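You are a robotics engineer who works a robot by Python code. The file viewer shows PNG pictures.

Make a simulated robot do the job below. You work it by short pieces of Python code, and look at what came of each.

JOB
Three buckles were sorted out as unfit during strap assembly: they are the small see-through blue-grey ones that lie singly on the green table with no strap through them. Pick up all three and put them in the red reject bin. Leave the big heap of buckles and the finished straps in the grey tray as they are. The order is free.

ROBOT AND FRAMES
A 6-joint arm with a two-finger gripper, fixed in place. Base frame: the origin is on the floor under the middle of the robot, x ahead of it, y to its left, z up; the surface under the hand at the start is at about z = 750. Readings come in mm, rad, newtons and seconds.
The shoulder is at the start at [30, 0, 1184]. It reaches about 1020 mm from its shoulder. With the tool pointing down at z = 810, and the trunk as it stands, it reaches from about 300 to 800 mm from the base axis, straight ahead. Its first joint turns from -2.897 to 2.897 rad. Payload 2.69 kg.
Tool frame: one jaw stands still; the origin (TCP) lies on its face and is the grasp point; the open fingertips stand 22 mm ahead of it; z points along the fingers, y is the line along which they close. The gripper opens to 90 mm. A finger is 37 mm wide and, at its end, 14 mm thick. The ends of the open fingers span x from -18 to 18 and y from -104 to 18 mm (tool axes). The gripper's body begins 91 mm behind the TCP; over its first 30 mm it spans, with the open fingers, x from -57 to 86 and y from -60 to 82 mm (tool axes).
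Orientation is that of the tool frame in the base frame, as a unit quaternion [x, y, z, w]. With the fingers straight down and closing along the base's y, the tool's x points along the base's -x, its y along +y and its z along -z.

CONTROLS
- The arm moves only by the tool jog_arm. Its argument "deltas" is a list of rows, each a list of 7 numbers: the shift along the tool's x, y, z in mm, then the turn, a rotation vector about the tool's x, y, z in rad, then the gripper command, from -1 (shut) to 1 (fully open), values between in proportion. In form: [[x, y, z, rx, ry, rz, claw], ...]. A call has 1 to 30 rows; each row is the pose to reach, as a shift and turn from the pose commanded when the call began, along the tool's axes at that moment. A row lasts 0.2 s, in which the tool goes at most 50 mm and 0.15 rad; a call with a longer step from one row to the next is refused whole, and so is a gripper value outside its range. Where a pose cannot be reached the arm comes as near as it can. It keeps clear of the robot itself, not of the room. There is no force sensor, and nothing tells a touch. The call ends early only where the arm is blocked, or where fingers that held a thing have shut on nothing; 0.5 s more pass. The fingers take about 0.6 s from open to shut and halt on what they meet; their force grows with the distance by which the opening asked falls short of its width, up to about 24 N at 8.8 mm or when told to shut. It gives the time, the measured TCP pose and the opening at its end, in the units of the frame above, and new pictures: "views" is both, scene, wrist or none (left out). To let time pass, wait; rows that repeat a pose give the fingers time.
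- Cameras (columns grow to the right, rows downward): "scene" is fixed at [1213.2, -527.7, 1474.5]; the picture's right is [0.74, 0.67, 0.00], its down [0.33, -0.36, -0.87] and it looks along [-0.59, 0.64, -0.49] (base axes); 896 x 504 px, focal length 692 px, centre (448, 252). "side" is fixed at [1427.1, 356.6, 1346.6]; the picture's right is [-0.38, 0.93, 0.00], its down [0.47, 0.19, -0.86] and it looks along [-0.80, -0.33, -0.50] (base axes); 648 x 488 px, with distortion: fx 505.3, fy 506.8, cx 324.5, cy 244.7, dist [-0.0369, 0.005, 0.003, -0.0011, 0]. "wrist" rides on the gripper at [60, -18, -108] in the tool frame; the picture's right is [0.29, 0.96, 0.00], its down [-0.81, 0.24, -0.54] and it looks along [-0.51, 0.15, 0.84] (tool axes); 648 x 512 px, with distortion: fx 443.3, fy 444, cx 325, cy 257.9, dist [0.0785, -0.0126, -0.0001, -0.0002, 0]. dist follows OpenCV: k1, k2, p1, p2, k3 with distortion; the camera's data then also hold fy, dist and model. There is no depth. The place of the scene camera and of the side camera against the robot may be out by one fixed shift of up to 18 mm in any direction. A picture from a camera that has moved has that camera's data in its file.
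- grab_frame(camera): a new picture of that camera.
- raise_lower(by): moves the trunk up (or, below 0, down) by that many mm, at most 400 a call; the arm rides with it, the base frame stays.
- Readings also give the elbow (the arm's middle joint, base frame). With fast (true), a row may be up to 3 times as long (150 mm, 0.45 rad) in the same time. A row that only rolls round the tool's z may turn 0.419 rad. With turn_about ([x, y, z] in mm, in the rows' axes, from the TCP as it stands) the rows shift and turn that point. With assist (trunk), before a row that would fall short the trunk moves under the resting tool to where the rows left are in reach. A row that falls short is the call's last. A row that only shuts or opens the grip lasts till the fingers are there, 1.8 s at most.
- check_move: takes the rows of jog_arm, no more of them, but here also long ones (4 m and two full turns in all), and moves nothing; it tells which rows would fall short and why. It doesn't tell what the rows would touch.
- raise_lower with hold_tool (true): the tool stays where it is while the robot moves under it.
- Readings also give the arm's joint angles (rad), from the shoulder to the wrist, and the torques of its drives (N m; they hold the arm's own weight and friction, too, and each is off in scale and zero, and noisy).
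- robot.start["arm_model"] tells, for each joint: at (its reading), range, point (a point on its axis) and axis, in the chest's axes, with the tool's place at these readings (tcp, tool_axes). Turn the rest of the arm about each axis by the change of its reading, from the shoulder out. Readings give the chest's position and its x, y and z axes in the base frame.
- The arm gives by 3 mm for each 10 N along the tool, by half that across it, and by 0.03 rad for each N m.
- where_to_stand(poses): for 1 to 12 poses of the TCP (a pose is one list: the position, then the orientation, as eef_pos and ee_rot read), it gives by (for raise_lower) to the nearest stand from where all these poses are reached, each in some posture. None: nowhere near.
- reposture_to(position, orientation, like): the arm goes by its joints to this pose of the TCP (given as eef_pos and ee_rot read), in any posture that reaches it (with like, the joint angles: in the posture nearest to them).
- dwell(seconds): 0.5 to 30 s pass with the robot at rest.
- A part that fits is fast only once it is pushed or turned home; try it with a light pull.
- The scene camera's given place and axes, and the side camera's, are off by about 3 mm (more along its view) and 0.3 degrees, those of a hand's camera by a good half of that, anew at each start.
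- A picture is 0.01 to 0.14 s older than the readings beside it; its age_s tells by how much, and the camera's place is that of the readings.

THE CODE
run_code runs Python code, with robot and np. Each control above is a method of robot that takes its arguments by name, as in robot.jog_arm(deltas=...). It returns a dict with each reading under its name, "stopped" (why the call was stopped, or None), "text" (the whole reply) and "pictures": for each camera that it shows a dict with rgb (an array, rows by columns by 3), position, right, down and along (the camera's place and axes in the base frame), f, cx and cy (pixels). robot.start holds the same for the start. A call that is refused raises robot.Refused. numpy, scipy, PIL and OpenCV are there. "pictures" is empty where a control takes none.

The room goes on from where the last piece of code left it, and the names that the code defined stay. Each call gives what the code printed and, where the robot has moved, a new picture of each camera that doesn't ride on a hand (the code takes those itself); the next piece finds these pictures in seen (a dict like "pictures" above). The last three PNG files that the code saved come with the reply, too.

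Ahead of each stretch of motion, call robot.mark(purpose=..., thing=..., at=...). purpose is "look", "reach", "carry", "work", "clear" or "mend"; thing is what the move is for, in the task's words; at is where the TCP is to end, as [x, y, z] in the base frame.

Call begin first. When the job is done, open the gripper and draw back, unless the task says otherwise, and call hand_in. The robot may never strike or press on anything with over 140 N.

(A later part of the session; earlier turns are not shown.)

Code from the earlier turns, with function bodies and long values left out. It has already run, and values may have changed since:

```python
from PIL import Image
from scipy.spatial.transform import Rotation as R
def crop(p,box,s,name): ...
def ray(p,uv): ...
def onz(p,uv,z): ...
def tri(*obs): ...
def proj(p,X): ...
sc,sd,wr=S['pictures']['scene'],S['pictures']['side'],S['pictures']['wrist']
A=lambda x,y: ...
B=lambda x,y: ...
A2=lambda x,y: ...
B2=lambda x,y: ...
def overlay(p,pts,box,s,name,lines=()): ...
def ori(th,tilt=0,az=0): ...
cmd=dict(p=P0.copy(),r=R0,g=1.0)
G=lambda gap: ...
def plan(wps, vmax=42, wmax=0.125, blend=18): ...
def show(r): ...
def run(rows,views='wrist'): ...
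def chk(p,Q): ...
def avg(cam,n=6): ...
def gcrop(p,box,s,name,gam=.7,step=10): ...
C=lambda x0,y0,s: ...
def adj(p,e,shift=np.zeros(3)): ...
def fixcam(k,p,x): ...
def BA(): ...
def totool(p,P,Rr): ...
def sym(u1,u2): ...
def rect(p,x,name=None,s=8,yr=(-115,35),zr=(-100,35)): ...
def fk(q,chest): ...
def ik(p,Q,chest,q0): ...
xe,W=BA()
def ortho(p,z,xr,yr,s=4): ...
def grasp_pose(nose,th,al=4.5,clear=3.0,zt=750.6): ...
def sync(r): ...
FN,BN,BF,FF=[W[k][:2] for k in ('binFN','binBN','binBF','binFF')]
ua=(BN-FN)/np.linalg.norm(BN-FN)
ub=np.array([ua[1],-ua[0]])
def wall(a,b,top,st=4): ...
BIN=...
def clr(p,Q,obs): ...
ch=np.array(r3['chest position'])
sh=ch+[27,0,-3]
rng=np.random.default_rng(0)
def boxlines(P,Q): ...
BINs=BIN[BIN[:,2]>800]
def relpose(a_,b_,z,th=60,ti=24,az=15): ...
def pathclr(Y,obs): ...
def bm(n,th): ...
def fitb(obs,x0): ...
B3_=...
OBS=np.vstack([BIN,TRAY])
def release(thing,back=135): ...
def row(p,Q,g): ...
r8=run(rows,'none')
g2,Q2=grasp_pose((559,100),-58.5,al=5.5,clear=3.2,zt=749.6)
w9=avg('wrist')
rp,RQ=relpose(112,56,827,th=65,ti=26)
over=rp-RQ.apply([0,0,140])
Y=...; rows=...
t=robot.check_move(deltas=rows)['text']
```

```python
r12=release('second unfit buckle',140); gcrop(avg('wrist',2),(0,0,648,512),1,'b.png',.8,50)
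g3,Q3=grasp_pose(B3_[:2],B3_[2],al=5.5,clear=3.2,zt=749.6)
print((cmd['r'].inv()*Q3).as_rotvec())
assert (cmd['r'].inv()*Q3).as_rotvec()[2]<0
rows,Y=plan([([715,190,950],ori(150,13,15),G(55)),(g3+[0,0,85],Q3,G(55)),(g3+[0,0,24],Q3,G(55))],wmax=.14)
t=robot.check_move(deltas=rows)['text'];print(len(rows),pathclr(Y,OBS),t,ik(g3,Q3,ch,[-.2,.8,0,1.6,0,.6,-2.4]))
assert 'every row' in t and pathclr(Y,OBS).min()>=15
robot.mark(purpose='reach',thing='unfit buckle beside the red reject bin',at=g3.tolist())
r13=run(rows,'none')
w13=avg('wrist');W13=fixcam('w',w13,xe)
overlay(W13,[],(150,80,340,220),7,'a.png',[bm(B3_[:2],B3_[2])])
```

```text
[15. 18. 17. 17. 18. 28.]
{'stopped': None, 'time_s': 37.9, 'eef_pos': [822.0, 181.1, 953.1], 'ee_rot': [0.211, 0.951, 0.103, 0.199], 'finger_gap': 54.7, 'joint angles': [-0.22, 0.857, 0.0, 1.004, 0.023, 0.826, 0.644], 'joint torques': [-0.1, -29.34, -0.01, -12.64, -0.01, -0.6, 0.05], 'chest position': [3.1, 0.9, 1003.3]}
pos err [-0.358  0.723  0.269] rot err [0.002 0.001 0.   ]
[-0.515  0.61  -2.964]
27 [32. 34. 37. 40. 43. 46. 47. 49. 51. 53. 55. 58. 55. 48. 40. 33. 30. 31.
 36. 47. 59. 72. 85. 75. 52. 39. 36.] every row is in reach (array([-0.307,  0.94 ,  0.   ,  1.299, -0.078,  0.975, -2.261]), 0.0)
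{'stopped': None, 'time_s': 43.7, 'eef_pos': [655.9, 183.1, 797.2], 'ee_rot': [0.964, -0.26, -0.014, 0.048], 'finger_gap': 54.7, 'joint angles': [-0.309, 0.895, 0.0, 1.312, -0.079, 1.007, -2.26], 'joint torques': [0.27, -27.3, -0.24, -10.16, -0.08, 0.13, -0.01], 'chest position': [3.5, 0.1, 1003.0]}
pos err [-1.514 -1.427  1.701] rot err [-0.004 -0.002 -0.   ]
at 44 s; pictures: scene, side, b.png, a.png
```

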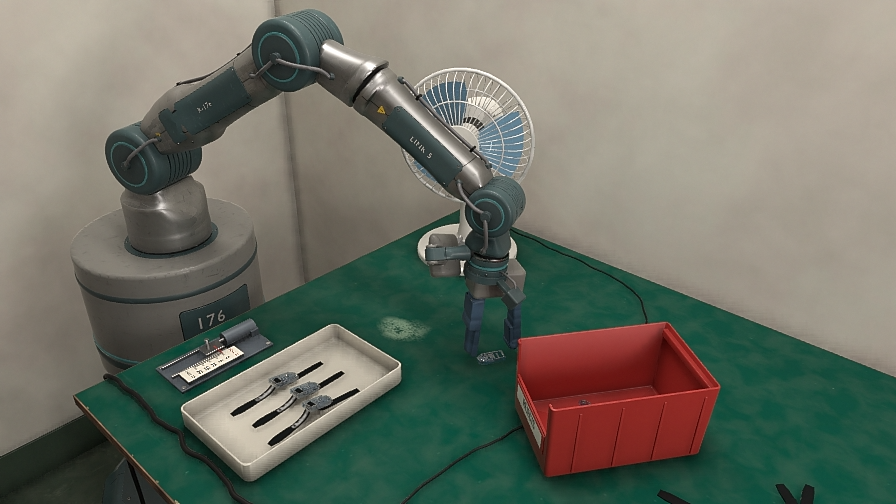

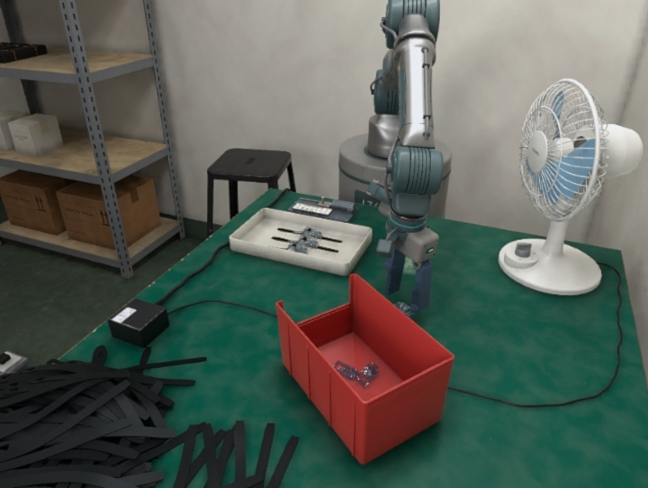

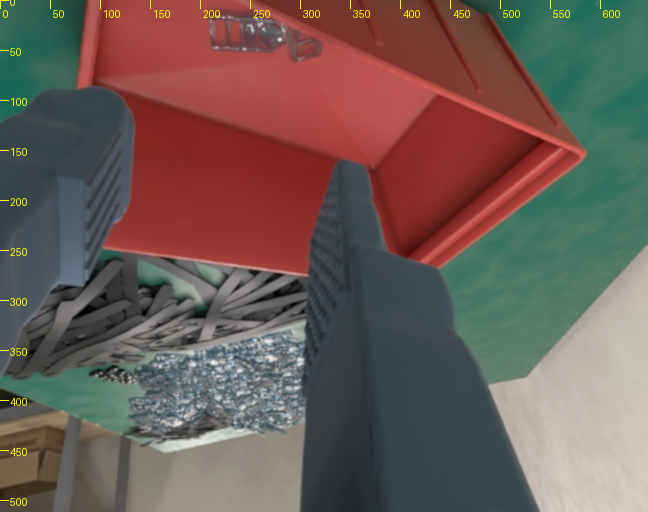

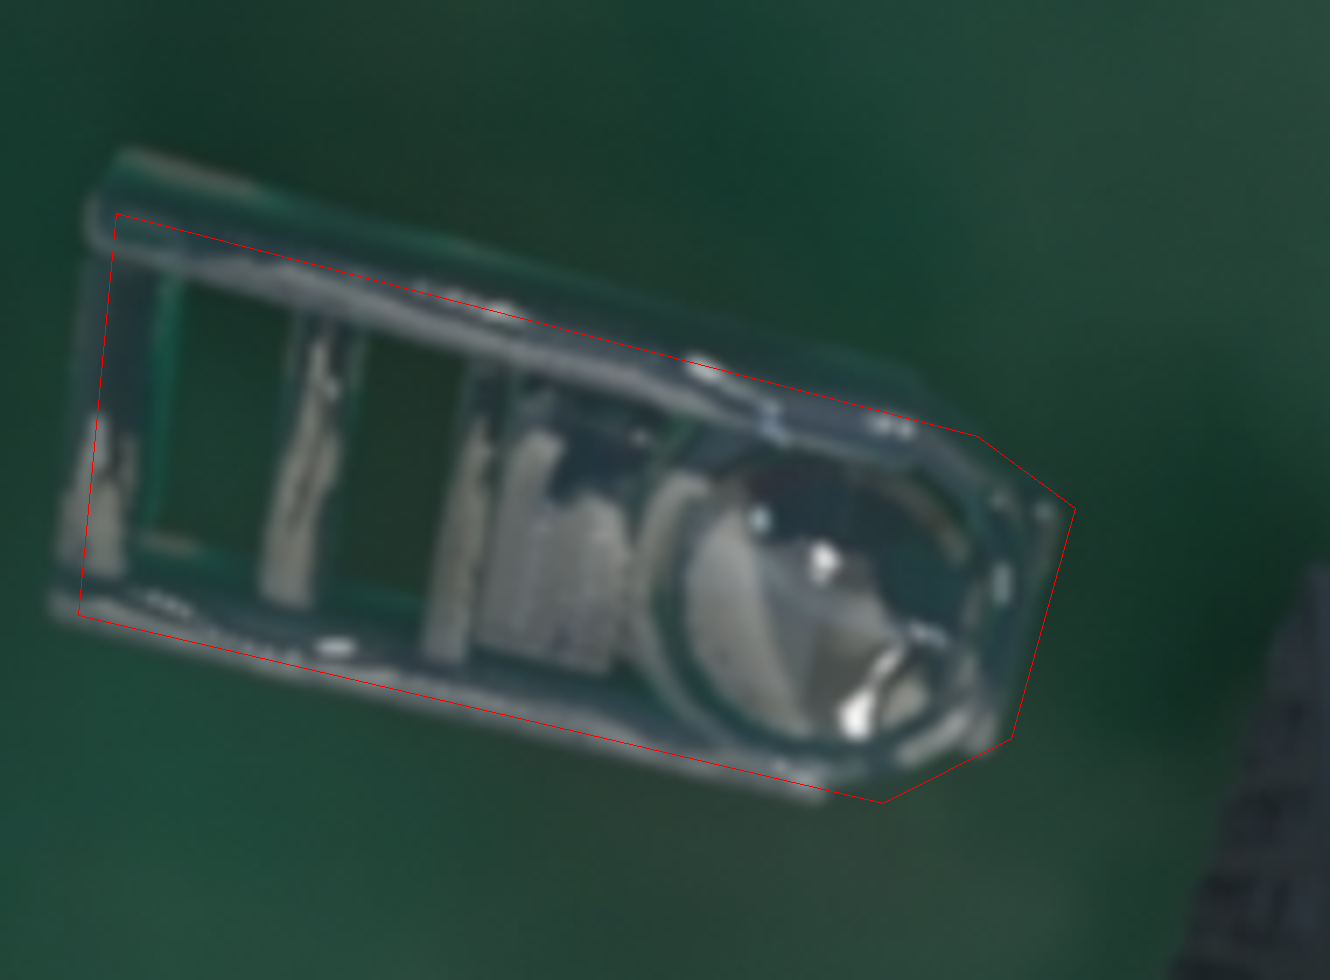

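```python
f7=C(150,80,7)
B3_=fitb([(W13,0,f7(52,612)),(W13,1,f7(92,200)),(W13,3,f7(1060,512)),(W13,4,f7(992,750))],B3_)
sync(r13)
g3,Q3=grasp_pose(B3_[:2],B3_[2],al=5.5,clear=3.5,zt=749.3)
rows,Y=plan([(g3+[0,0,12],Q3,G(55)),(g3,Q3,G(55))],vmax=14,blend=3)
robot.mark(purpose='reach',thing='unfit buckle beside the red reject bin',at=g3.tolist())
r14=run(rows,'none')
if r14['eef_pos'][2]<773.3:
    dz=-1 if r14['eef_pos'][2]>771.8 else 0
    r15=run([row(cmd['p']+[0,0,dz],cmd['r'],G(46)),row(cmd['p']+[0,0,dz],cmd['r'],G(38))],'none')
gcrop(avg('wrist'),(60,80,420,320),3,'a.png',.6,20)
```

```text
[ 657.987  186.588 -121.004] 0.977868036133799
{'stopped': None, 'time_s': 45.0, 'eef_pos': [657.6, 186.3, 773.7], 'ee_rot': [0.963, -0.264, -0.012, 0.046], 'finger_gap': 54.5, 'joint angles': [-0.311, 0.934, 0.0, 1.307, -0.077, 0.969, -2.248], 'joint torques': [-1.52, -25.13, 0.01, -7.64, 0.24, 0.37, 0.09], 'chest position': [3.1, -0.2, 1003.1]}
pos err [0.33  0.905 2.501] rot err [ 0.001  0.002 -0.006]
at 45 s; pictures: scene, side, a.png
```

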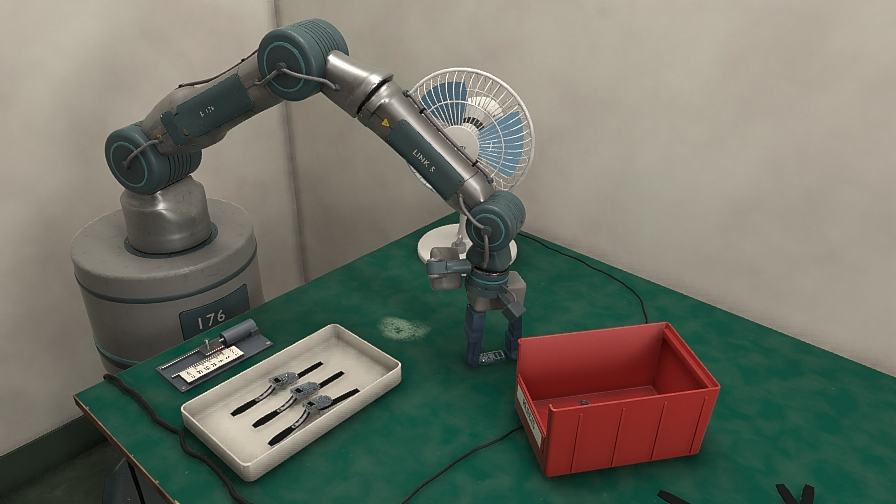

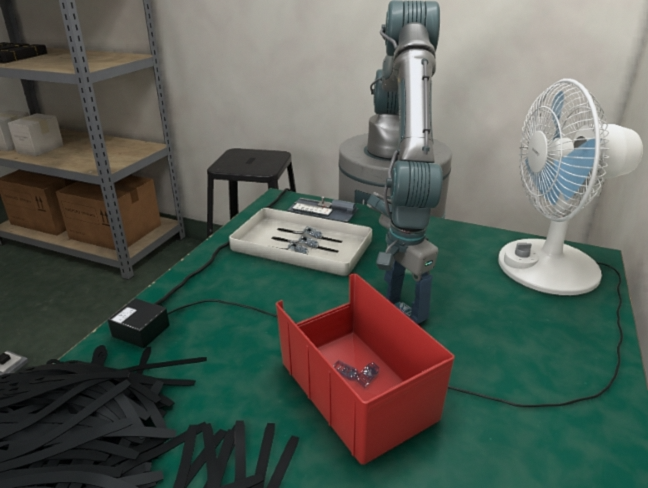

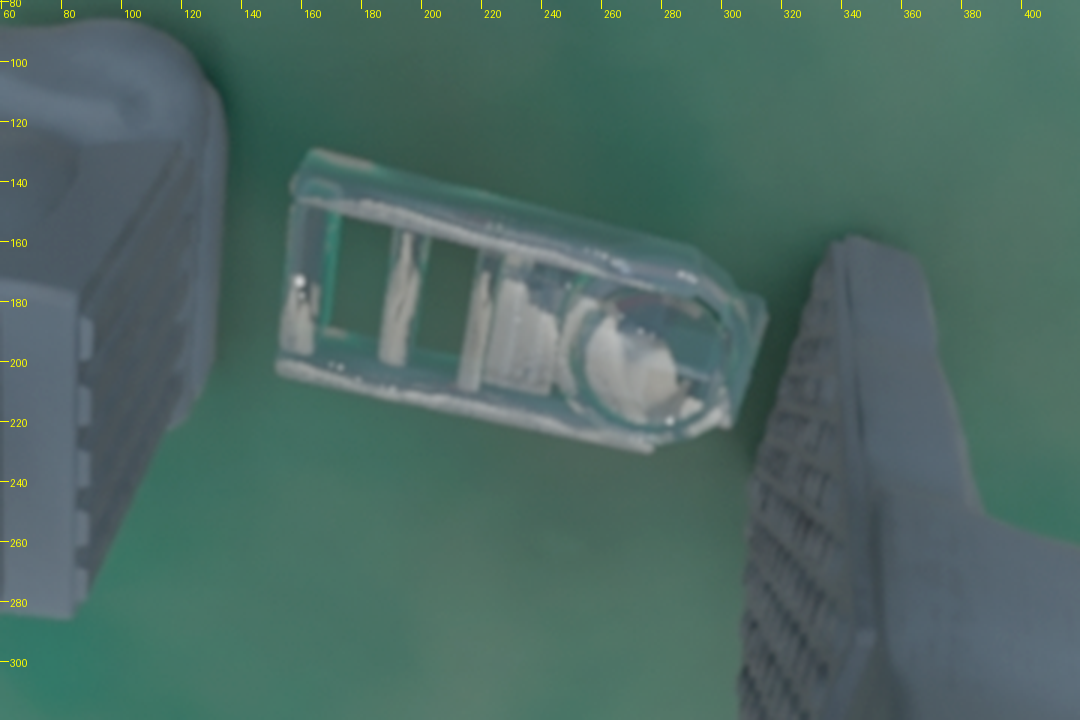

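```python
r15=run([row(cmd['p']+[0,0,-.7],cmd['r'],G(46)),row(cmd['p']+[0,0,-.7],cmd['r'],G(38))],'none')
gcrop(avg('wrist'),(60,80,420,320),3,'a.png',.6,20)
P15=np.array(r15['eef_pos']);R15=R.from_quat(r15['ee_rot'])
overlay(fixcam('sc',avg('scene'),xe),[],(400,200,550,380),5,'b.png',boxlines(P15,R15))
rp,RQ=relpose(72,56,820,th=225,ti=21,az=20)
over=rp-RQ.apply([0,0,135])
rows,Y=plan([(cmd['p']+[0,0,75],cmd['r'],G(38)),([700,178,945],ori(232,12,15),G(38)),(over,RQ,G(38)),(rp,RQ,G(38))],blend=20)
print(rp,len(rows),pathclr(Y,OBS)); t=robot.check_move(deltas=rows)['text'];print(t,ik(rp,RQ,ch,[-.2,1.3,0,.5,0,1,-2]))
```

```text
{'stopped': None, 'time_s': 46.3, 'eef_pos': [656.9, 186.4, 771.8], 'ee_rot': [0.963, -0.265, -0.012, 0.041], 'finger_gap': 44.9, 'joint angles': [-0.311, 0.93, 0.0, 1.316, -0.068, 0.958, -2.253], 'joint torques': [0.54, -24.81, -0.12, -7.65, -0.58, 1.16, 0.2], 'chest position': [3.1, 0.1, 1003.0]}
pos err [-0.37   1.005  1.301] rot err [ 0.011 -0.001 -0.004]
[858.186 163.859 820.   ] 13 [33. 35. 53. 85. 72. 59. 45. 37. 23. 22. 21. 21. 15.]
every row is in reach (array([-0.176,  1.181,  0.   ,  0.702,  0.079,  0.899, -2.218]), 0.0)
at 46 s; pictures: scene, side, a.png, b.png
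```

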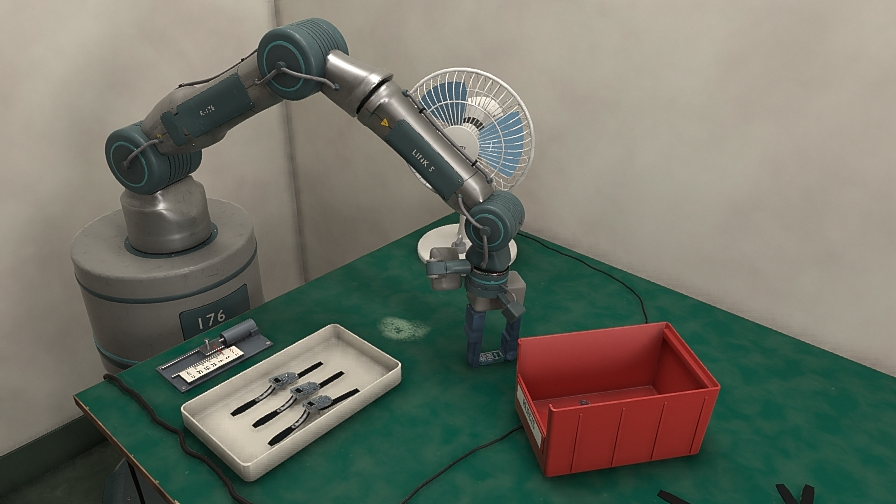

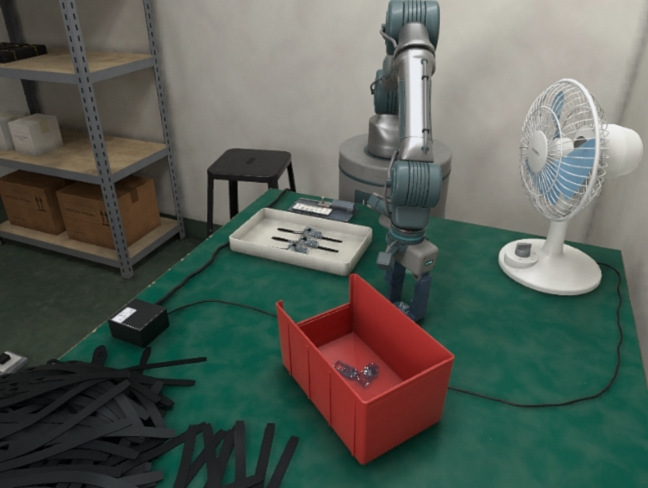

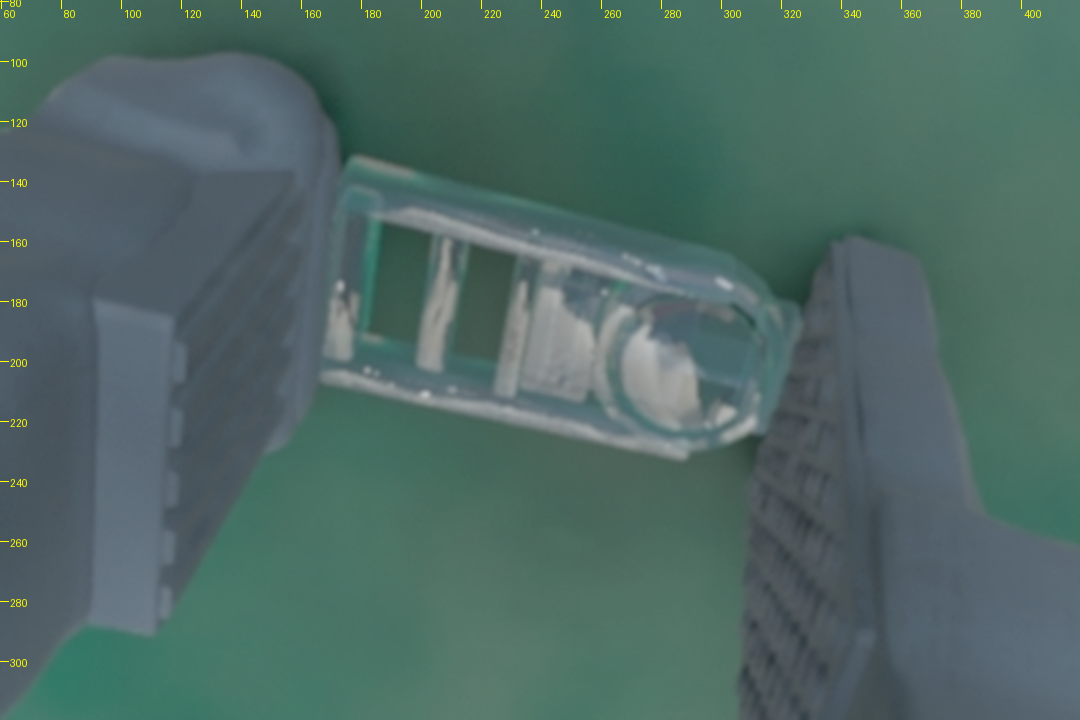

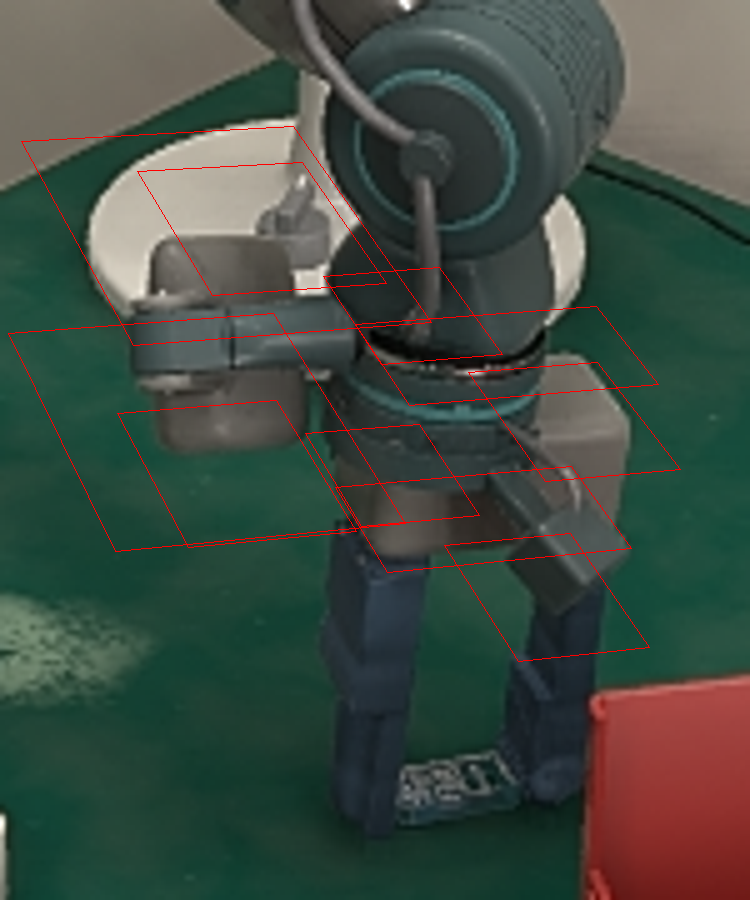

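```python
robot.mark(purpose='carry',thing='third unfit buckle to the red reject bin',at=rp.tolist())
r16=run(rows,'none')
gcrop(avg('wrist',2),(0,0,648,512),1,'a.png',.8,50)
assert r16['stopped'] is None and 43<r16['finger_gap']<46.5 and np.linalg.norm(np.array(r16['eef_pos'])-rp)<6
cmd['g']=G(55); tgt=cmd['p']-cmd['r'].apply([0,0,215])
rows,Y=plan([(cmd['p']-cmd['r'].apply([0,0,110]),cmd['r'],G(55)),(tgt,cmd['r'],1)]); print(pathclr(Y,OBS))
assert 'every row' in robot.check_move(deltas=rows)['text']
robot.mark(purpose='clear',thing='third unfit buckle and red reject bin',at=tgt.tolist())
r17=run([[0,0,0,0,0,0,G(55)]]+rows,'none')
gcrop(avg('wrist',3),(0,0,648,512),2,'a.png',.8,50)
gcrop(avg('side'),(290,290,430,430),7,'b.png',.9)
Image.fromarray(np.clip(np.abs(avg('scene')['rgb'].astype(int)-sc['rgb'])*4,0,255).astype('u1')).save('c.png')
```

```text
{'stopped': None, 'time_s': 49.2, 'eef_pos': [857.5, 166.9, 820.1], 'ee_rot': [0.909, -0.377, 0.133, -0.12], 'finger_gap': 44.9, 'joint angles': [-0.182, 1.171, 0.0, 0.719, 0.073, 0.89, -2.208], 'joint torques': [-0.47, -32.78, -0.09, -11.52, 0.04, -0.57, 0.09], 'chest position': [4.0, 1.5, 1004.1]}
pos err [-0.686  3.041  0.1  ] rot err [-0.007 -0.     0.   ]
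[ 18.  21.  21.  22.  38.  70.  97. 111.]
{'stopped': None, 'time_s': 51.6, 'eef_pos': [784.0, 139.4, 1020.8], 'ee_rot': [0.908, -0.377, 0.135, -0.125], 'finger_gap': 88.2, 'joint angles': [-0.162, 0.742, 0.0, 1.018, 0.079, 1.019, -2.22], 'joint torques': [-0.65, -27.1, -0.14, -12.21, 0.03, -0.45, 0.16], 'chest position': [4.1, 0.8, 1003.8]}
pos err [-1.783  1.893  0.08 ] rot err [0.004 0.    0.002]
at 52 s; pictures: scene, side, a.png, b.png, c.png
```

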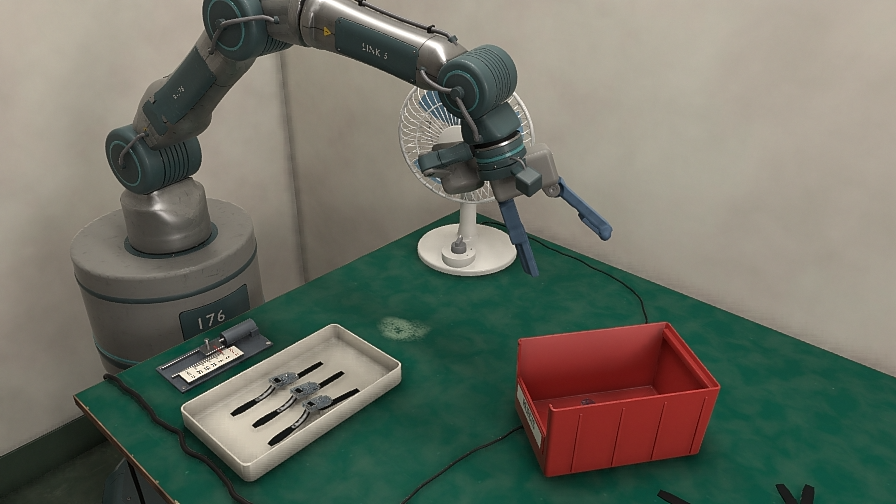

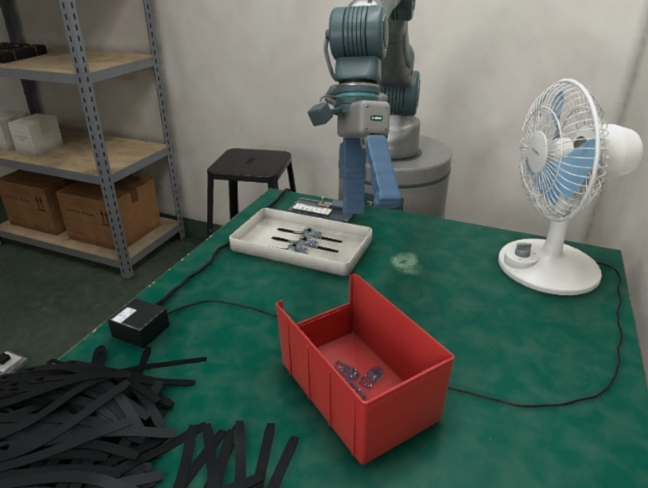

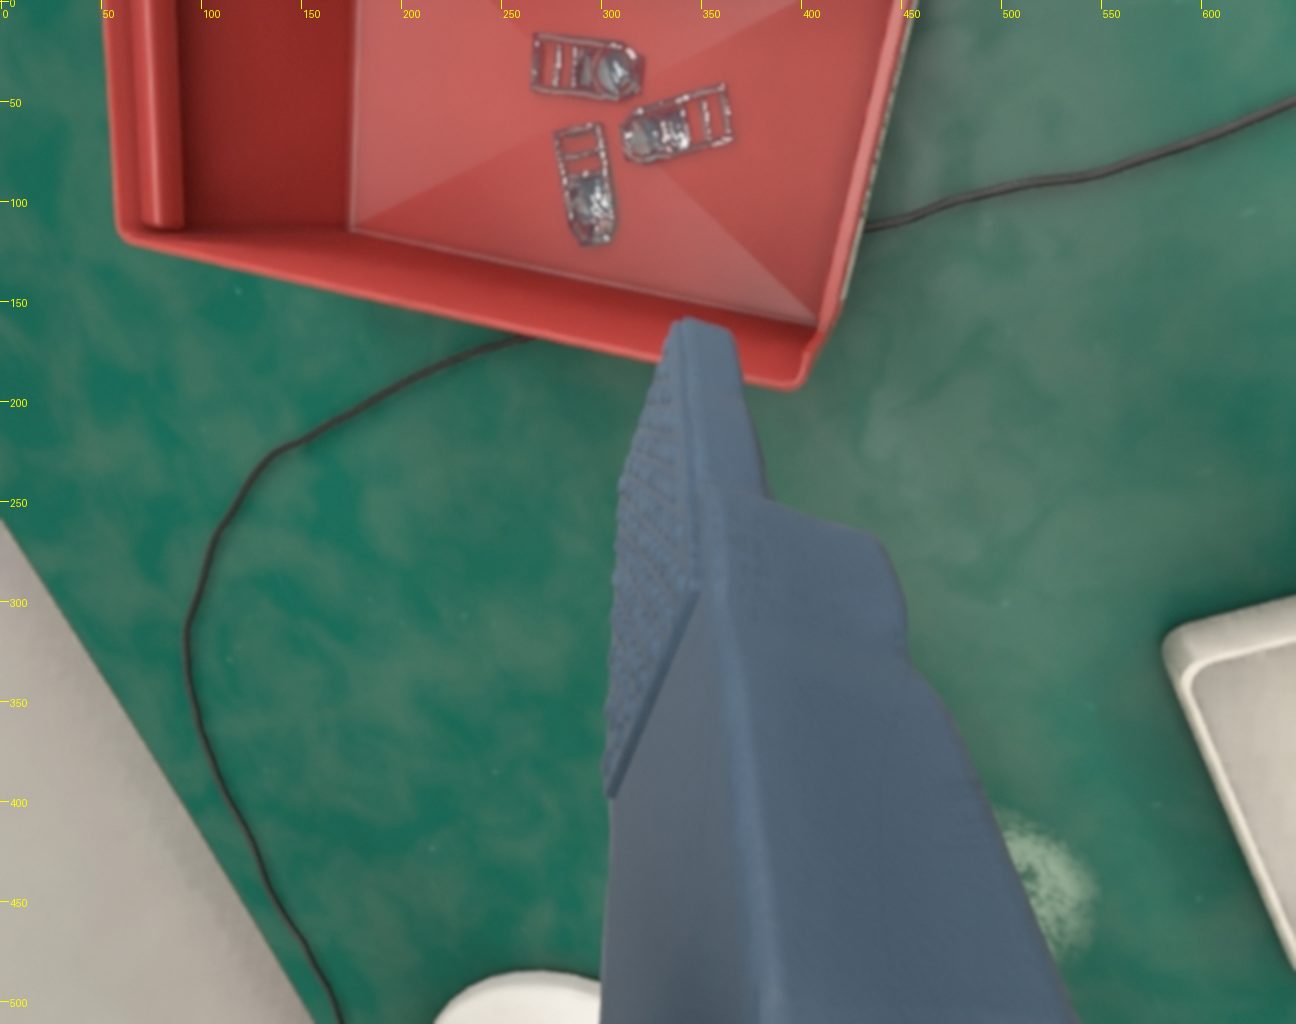

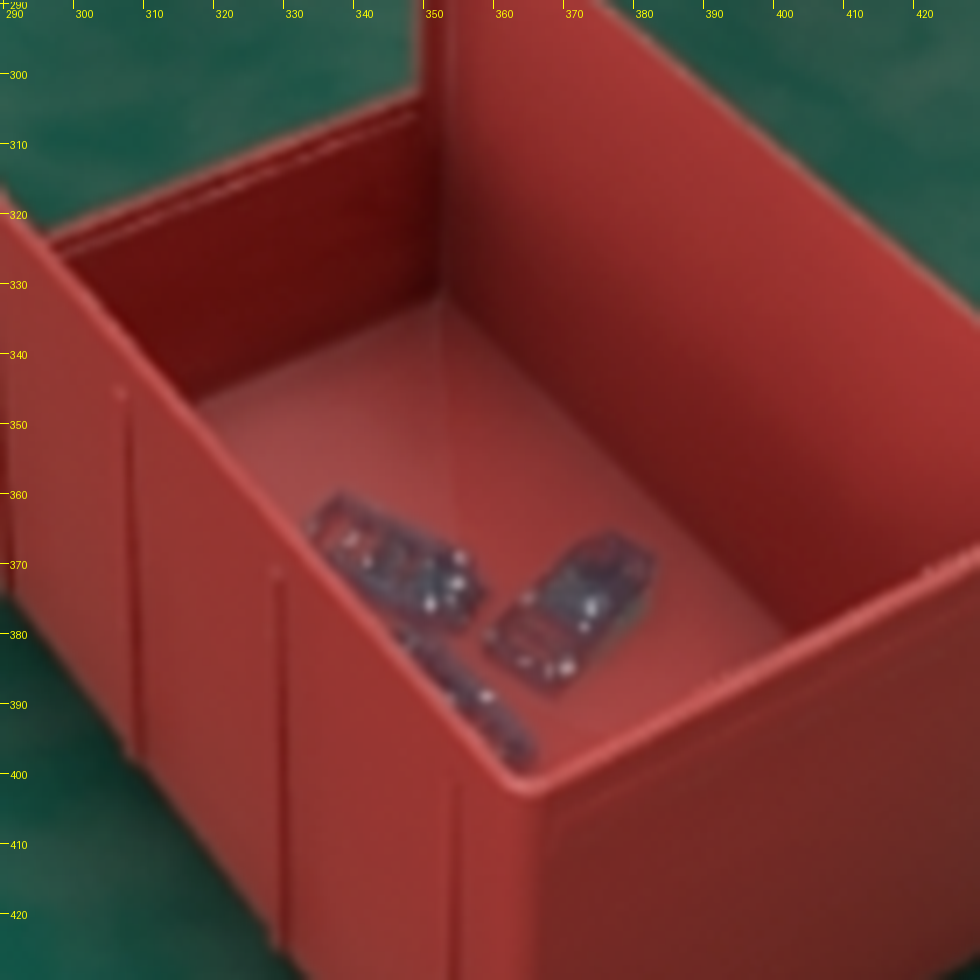

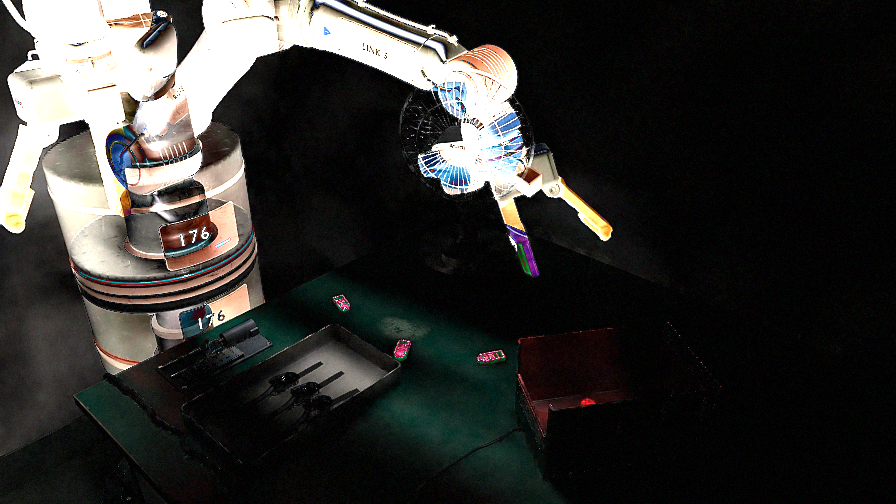

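```python
Image.fromarray(np.clip(np.abs(avg('side')['rgb'].astype(int)-sd['rgb'])*4,0,255).astype('u1')).save('c.png')
```

```text
at 52 s; pictures: c.png
```

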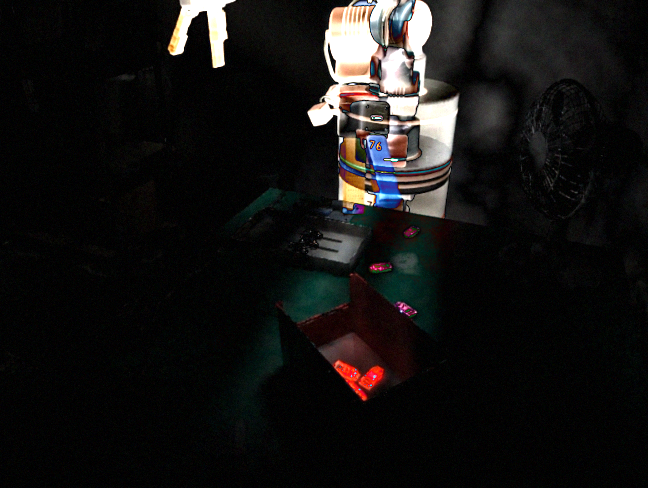

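Request:
hand_in()

```text
Handed in.
```

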